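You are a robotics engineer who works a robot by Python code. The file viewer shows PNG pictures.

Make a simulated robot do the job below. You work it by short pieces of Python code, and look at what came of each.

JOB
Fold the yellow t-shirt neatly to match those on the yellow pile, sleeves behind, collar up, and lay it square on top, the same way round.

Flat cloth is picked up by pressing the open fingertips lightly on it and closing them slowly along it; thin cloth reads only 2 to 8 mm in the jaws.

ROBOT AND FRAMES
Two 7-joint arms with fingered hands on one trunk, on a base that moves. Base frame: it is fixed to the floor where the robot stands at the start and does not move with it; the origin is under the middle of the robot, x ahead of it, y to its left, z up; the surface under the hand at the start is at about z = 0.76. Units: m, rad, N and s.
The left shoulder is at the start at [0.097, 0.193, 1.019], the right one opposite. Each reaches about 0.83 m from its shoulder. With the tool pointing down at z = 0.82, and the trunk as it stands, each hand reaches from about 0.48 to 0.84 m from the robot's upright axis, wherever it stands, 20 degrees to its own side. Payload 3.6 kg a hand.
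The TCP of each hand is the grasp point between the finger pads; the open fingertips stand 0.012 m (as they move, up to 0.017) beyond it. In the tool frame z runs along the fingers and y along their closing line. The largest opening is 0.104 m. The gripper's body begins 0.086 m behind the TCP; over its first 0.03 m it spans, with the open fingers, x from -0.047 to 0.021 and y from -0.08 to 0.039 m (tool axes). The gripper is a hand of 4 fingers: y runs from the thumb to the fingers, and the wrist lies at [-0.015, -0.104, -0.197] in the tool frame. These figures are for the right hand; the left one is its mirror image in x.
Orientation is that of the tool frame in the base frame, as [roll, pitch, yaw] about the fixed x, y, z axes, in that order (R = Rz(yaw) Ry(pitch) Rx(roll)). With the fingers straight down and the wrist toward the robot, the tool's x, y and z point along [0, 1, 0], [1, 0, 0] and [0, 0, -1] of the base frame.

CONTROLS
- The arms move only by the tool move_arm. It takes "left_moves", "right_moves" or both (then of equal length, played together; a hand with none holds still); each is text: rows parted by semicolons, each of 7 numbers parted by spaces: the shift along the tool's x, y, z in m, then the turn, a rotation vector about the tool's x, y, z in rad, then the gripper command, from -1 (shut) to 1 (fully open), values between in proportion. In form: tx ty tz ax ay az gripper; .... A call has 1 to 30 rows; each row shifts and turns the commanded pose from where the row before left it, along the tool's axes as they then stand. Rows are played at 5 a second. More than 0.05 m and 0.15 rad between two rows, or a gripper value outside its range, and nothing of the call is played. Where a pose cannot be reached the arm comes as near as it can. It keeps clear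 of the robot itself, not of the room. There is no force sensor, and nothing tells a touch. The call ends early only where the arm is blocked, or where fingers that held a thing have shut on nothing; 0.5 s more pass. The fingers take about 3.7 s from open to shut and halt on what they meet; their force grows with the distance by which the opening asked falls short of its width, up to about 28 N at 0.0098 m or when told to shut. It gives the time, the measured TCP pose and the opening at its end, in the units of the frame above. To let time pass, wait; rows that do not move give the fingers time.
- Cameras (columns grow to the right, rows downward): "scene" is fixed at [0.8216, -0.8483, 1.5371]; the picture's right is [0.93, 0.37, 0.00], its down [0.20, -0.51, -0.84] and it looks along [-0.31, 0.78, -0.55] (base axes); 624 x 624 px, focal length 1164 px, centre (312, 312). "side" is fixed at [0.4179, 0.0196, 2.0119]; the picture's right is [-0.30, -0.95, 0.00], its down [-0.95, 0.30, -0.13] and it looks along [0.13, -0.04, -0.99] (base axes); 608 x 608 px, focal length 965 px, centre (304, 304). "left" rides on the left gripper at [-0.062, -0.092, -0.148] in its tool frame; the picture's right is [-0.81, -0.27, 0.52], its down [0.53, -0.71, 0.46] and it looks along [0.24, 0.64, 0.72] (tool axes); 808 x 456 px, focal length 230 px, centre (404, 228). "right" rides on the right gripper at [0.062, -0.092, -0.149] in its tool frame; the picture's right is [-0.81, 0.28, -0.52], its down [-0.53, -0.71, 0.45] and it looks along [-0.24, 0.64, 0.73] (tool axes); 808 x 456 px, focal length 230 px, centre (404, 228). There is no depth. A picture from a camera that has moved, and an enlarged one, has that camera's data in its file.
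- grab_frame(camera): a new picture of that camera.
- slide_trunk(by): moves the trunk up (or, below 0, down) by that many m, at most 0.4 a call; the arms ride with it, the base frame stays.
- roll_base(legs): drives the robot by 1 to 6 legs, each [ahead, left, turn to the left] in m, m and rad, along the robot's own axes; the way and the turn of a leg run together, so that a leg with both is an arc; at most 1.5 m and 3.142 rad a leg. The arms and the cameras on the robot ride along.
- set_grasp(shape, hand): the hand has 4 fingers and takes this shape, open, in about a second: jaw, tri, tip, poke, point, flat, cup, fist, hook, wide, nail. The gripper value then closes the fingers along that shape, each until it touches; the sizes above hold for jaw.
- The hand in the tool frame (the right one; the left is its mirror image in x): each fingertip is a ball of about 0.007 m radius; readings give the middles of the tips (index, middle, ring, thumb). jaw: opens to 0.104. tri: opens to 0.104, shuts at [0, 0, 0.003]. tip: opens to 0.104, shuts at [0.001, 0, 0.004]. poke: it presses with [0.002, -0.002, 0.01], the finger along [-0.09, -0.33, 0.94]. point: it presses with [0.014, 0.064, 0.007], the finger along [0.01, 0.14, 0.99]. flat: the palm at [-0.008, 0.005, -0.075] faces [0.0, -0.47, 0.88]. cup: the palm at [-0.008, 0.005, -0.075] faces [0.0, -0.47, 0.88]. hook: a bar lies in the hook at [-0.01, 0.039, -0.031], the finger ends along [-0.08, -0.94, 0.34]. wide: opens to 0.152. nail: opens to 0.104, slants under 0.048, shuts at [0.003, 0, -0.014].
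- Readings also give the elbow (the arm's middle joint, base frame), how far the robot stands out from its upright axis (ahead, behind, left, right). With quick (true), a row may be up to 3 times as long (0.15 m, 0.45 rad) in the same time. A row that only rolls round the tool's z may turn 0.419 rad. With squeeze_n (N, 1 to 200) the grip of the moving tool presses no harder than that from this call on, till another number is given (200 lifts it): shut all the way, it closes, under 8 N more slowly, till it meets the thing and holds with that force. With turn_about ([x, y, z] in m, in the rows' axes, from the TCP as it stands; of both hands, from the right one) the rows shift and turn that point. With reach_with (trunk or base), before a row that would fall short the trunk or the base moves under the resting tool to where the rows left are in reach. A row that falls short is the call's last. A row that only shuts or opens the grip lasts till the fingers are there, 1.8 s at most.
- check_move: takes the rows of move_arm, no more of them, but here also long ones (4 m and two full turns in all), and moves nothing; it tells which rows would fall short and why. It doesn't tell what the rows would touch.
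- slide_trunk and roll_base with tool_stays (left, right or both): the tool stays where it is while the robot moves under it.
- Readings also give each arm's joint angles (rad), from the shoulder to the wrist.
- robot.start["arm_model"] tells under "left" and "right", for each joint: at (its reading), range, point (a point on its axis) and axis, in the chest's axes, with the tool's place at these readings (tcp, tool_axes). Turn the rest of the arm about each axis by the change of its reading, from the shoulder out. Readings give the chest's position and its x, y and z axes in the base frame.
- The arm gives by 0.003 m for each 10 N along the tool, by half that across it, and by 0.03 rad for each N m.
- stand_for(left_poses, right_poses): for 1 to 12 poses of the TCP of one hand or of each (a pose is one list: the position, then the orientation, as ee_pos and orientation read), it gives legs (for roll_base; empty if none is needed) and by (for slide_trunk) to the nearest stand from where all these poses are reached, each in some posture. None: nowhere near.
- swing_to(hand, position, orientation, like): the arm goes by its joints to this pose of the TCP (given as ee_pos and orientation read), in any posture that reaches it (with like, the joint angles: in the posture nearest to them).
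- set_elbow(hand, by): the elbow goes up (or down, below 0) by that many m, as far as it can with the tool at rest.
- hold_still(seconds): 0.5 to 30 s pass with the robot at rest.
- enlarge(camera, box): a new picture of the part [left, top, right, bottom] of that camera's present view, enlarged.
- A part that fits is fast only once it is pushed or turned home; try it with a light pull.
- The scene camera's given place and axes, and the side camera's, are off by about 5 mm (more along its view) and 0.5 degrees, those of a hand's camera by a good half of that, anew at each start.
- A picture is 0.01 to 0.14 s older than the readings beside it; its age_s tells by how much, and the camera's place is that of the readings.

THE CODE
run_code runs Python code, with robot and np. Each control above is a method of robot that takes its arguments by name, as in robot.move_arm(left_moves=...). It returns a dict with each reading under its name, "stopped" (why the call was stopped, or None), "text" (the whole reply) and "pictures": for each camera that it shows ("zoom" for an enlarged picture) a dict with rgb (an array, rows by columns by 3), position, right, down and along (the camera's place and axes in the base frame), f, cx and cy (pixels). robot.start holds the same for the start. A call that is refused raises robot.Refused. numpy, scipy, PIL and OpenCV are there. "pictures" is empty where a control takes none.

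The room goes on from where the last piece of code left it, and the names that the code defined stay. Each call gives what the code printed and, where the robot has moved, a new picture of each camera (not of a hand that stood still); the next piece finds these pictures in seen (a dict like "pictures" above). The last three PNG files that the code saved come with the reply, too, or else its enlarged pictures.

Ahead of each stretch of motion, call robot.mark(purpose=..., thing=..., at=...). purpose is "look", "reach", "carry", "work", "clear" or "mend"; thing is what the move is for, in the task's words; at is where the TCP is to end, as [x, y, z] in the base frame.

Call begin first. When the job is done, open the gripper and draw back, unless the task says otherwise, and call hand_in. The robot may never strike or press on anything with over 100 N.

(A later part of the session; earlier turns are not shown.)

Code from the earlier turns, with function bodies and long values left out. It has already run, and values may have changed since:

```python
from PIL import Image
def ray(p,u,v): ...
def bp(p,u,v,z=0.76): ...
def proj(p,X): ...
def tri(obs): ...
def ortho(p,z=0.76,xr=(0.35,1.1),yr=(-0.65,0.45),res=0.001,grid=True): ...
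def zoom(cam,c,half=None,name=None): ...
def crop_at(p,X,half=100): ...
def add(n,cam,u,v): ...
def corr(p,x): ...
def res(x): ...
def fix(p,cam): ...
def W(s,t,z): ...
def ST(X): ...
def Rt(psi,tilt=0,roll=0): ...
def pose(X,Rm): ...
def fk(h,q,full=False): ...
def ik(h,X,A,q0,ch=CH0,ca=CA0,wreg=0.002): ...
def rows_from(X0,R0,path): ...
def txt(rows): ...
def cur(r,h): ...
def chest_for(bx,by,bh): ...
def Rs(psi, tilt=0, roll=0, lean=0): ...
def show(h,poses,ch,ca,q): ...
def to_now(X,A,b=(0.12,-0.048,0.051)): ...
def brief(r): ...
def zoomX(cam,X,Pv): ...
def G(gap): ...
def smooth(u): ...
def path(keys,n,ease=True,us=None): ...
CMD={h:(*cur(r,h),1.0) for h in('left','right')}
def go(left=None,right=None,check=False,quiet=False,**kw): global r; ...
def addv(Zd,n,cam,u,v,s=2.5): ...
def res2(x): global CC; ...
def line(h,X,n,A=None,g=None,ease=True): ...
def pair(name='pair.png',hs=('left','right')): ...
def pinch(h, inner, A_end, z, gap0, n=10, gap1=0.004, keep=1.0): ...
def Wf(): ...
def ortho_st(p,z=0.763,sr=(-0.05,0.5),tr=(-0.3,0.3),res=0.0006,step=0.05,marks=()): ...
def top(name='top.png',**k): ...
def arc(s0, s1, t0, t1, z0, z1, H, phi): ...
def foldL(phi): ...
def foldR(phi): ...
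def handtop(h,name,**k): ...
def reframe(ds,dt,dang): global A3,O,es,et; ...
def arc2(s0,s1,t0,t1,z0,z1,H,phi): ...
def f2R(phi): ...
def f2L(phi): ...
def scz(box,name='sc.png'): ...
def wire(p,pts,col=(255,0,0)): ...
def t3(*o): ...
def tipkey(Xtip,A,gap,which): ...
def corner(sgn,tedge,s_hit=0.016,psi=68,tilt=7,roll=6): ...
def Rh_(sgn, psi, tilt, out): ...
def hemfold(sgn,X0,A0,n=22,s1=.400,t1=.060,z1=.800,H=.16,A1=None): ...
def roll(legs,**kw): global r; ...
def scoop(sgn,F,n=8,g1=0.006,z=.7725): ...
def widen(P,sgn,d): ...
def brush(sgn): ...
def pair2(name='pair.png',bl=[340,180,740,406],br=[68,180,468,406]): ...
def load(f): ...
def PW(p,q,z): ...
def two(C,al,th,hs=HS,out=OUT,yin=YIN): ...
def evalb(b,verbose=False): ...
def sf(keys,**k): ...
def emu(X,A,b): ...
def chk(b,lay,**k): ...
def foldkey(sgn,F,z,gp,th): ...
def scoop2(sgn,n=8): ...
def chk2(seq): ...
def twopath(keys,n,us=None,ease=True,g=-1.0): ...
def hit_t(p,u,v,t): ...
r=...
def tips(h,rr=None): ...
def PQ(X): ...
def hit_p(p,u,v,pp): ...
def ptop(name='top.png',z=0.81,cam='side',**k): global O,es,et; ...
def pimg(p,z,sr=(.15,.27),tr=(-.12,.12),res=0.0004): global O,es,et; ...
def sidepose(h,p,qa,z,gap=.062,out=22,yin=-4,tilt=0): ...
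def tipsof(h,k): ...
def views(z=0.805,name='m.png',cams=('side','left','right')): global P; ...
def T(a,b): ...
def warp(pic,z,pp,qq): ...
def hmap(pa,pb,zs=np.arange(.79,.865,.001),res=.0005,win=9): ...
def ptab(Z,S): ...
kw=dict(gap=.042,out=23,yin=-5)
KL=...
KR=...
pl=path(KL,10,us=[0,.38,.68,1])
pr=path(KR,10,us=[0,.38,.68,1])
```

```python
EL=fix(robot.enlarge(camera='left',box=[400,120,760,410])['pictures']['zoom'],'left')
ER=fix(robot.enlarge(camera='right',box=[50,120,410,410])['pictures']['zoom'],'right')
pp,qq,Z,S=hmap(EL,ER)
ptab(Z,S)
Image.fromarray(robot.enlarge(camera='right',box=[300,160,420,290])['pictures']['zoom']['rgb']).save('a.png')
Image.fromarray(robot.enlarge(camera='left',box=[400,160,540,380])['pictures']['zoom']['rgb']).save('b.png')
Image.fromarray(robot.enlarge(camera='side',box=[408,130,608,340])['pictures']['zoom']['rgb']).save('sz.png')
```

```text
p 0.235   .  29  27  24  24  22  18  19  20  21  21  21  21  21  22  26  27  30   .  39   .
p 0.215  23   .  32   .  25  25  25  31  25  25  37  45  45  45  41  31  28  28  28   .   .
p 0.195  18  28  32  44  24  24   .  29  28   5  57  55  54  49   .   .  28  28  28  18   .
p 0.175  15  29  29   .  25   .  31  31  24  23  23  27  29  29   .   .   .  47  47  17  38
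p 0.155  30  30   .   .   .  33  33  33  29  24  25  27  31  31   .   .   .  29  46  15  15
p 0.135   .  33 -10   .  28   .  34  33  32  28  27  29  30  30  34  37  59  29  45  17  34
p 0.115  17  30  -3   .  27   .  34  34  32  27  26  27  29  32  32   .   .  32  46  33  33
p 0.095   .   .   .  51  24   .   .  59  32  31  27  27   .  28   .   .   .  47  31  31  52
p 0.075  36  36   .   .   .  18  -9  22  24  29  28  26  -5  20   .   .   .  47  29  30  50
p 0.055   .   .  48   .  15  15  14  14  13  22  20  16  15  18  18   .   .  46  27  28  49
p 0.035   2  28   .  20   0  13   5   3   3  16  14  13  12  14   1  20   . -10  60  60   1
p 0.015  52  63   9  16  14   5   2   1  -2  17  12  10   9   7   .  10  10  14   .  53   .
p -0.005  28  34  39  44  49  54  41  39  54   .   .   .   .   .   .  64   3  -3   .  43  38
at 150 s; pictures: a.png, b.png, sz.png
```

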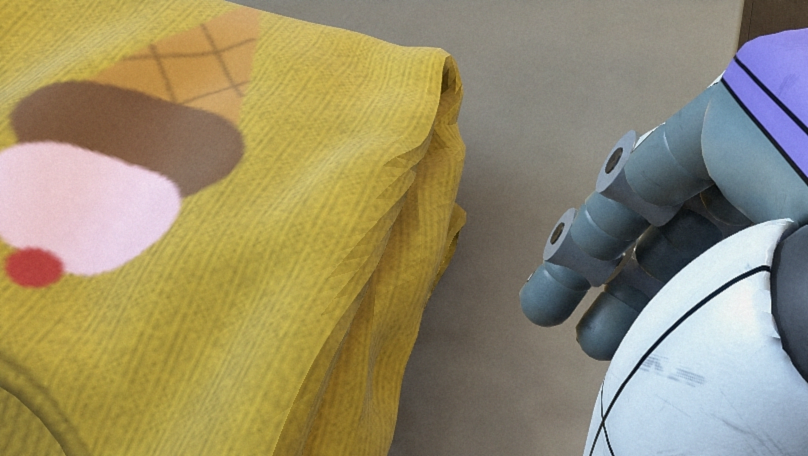

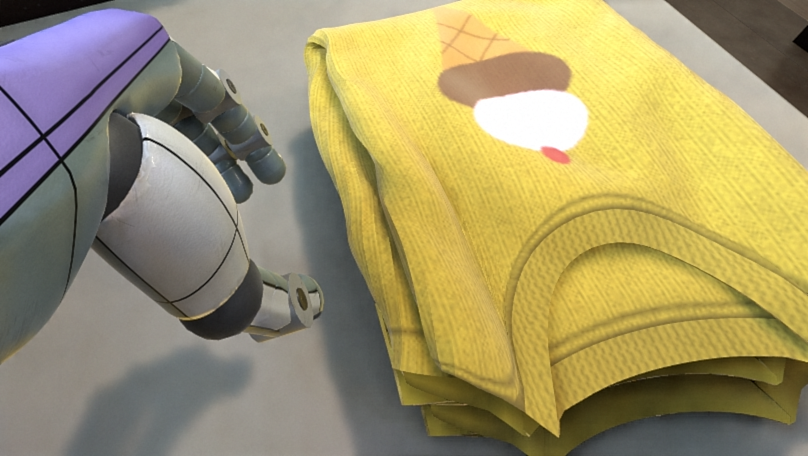

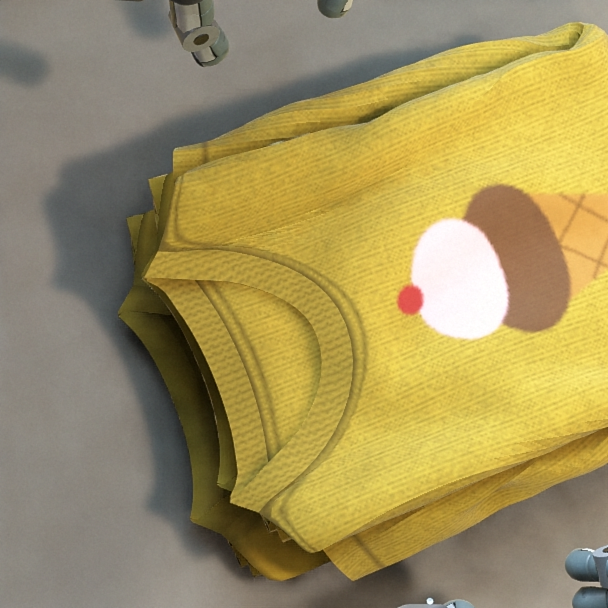

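```python
eL=sidepose('left',.11,.19,.965,gap=.104,out=16,yin=2)
eR=sidepose('right',.16,.17,.965,gap=.104,out=14,yin=12)
pl=path([CMD['left'],eL],12);pr=path([CMD['right'],eR],12)
ch=np.array(r['chest position']);ca=np.array(r['chest axes']).T
show('left',[eL[:2]],ch,ca,np.array(r['left_joint angles']));show('right',[eR[:2]],ch,ca,np.array(r['right_joint angles']))
a={h+'_moves':txt(rows_from(CMD[h][0],CMD[h][1],p)) for h,p in(('left',pl),('right',pr))}
t=robot.check_move(**a)['text'];print(t[:200])
if t.startswith('every row is in reach'):
    robot.mark(purpose='clear',thing='yellow t-shirt',at=[float(x) for x in np.round(eR[0],3)])
    go(pl,pr)
    views(z=.815)
    pair2(bl=[380,160,808,456],br=[0,160,428,456])
```

```text
left [ 0.758 -0.327  0.968] err 0.0000 q [ 2.24  1.08 -1.1   1.13  1.85 -1.5  -0.28] elb [ 0.67 -0.    1.03] wr [ 0.82 -0.22  1.15] d 0.538 cam [ 0.74 -0.23  1.13]
right [ 0.395 -0.406  0.968] err 0.0000 q [ 2.65  0.45 -1.53  2.13  1.3  -1.6   1.99] elb [ 0.06 -0.46  1.14] wr [ 0.3  -0.31  1.15] d 0.343 cam [ 0.39 -0.3   1.12]
every row is in reach
left fingertips at the last pose, as now bent (base frame): [[0.751, -0.356, 0.966], [0.768, -0.357, 0.961], [0.785, -0.356, 0.959], [0.755, -0.299, 0.964]]
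right fingertips at t
t 152.7 stopped None base [0.1394, 0.0014, -1.054] chest [0.179, -0.0682, 1.0307]
  left [ 0.7571 -0.328   0.9672] st [ 0.3035 -0.3157] rpy [3.134, 0.281, 0.042] gap 0.0986 q [2.217, 1.077, -1.068, 1.129, 1.834, -1.506, -0.281] elb [0.667, -0.006, 1.033]
     tips [[-0.0055, 0.0583, 0.0028], [0.0101, 0.0593, 0.0041], [0.0283, 0.0603, -0.0001], [0.0, -0.0586, 0.0018]]
  right [ 0.3951 -0.4063  0.9672] st [-0.0632 -0.3678] rpy [3.088, -0.241, 0.289] gap 0.0989 q [2.681, 0.447, -1.567, 2.131, 1.302, -1.571, 2.007] elb [0.055, -0.459, 1.15]
     tips [[0.0069, 0.058, 0.0029], [-0.0115, 0.0594, 0.004], [-0.0284, 0.0595, 0.0], [-0.0004, -0.0584, 0.0023]]
  dev left [-0.6 -0.6 -0.3] [0.0022 0.002  0.0009]
  dev right [-0.  -0.3 -0.5] [-0.0011 -0.0025 -0.0039]
at 153 s; pictures: scene, right, left, side, m.png, pair.png
```

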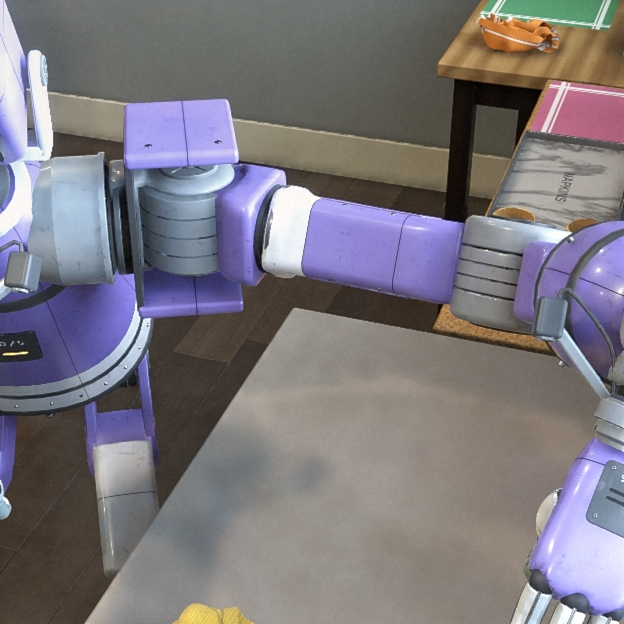

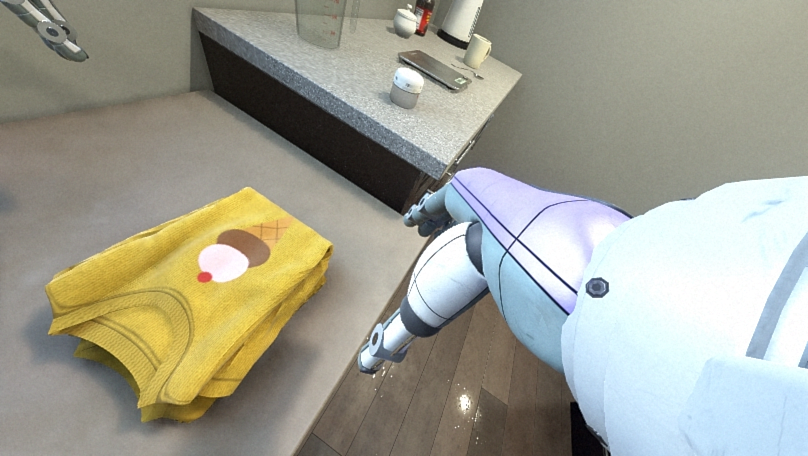

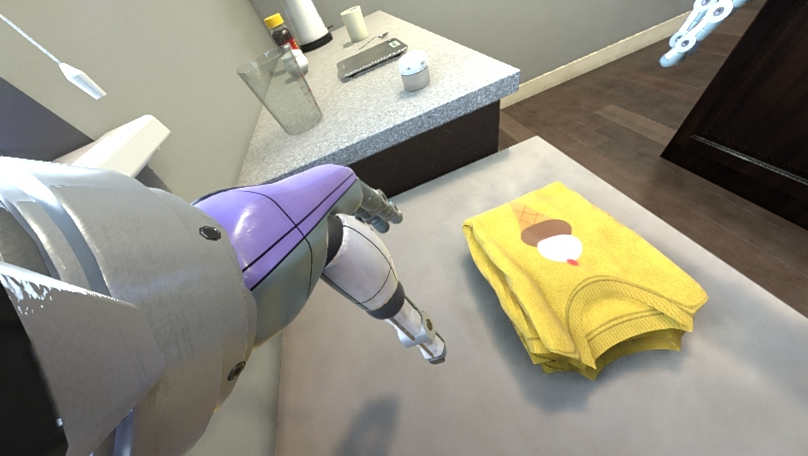

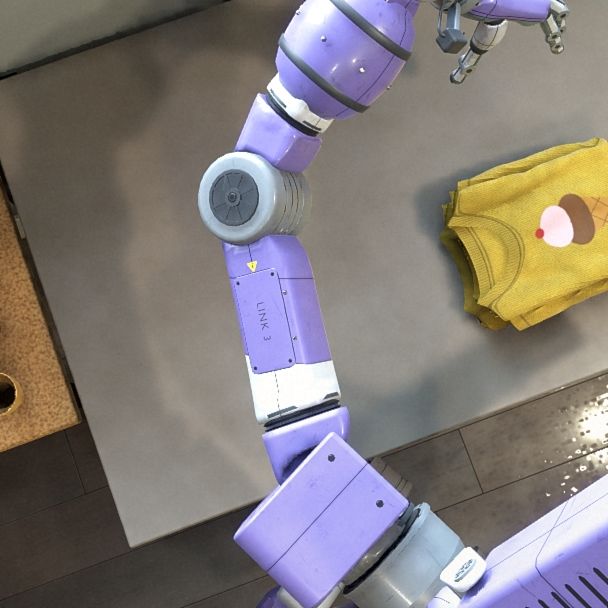

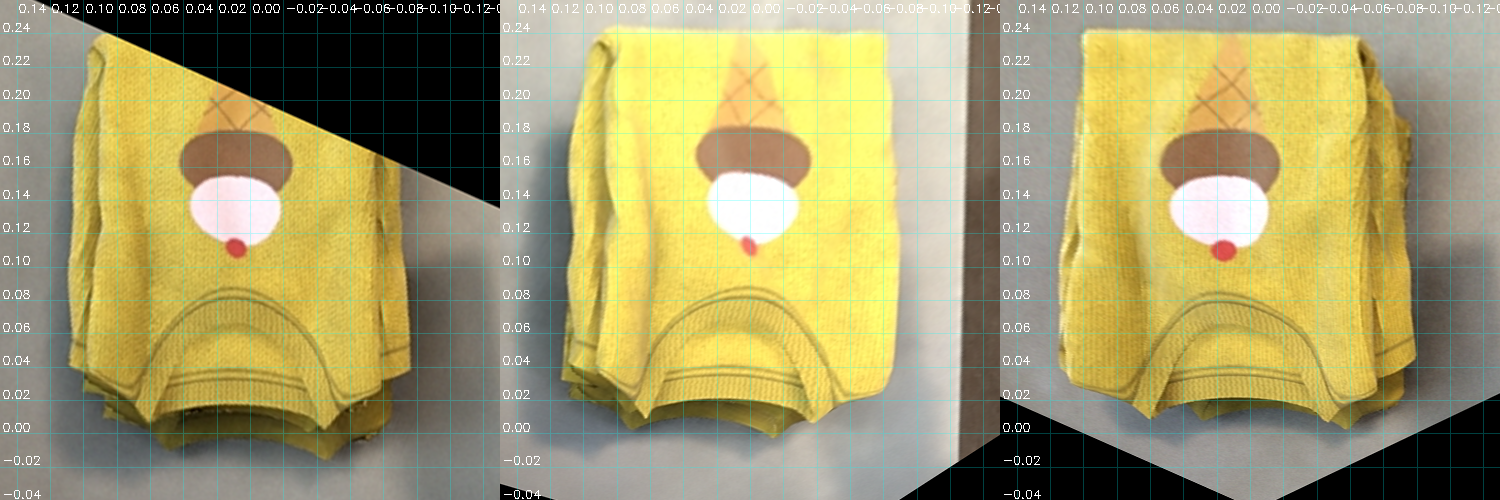

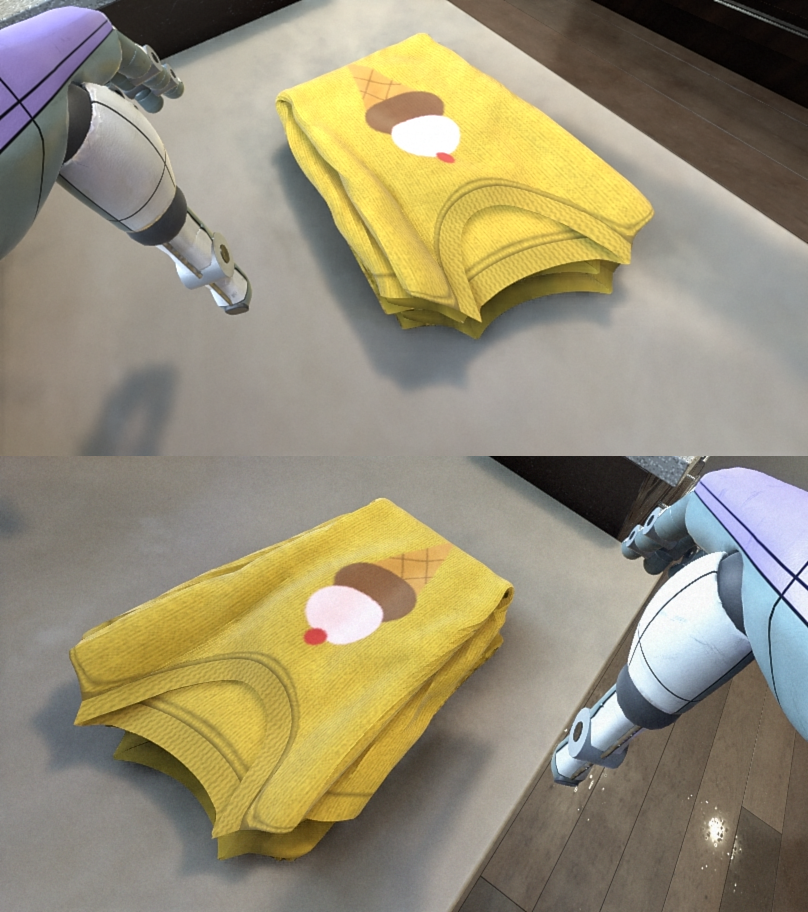

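Request:
hand_in()

```text
Handed in.
```

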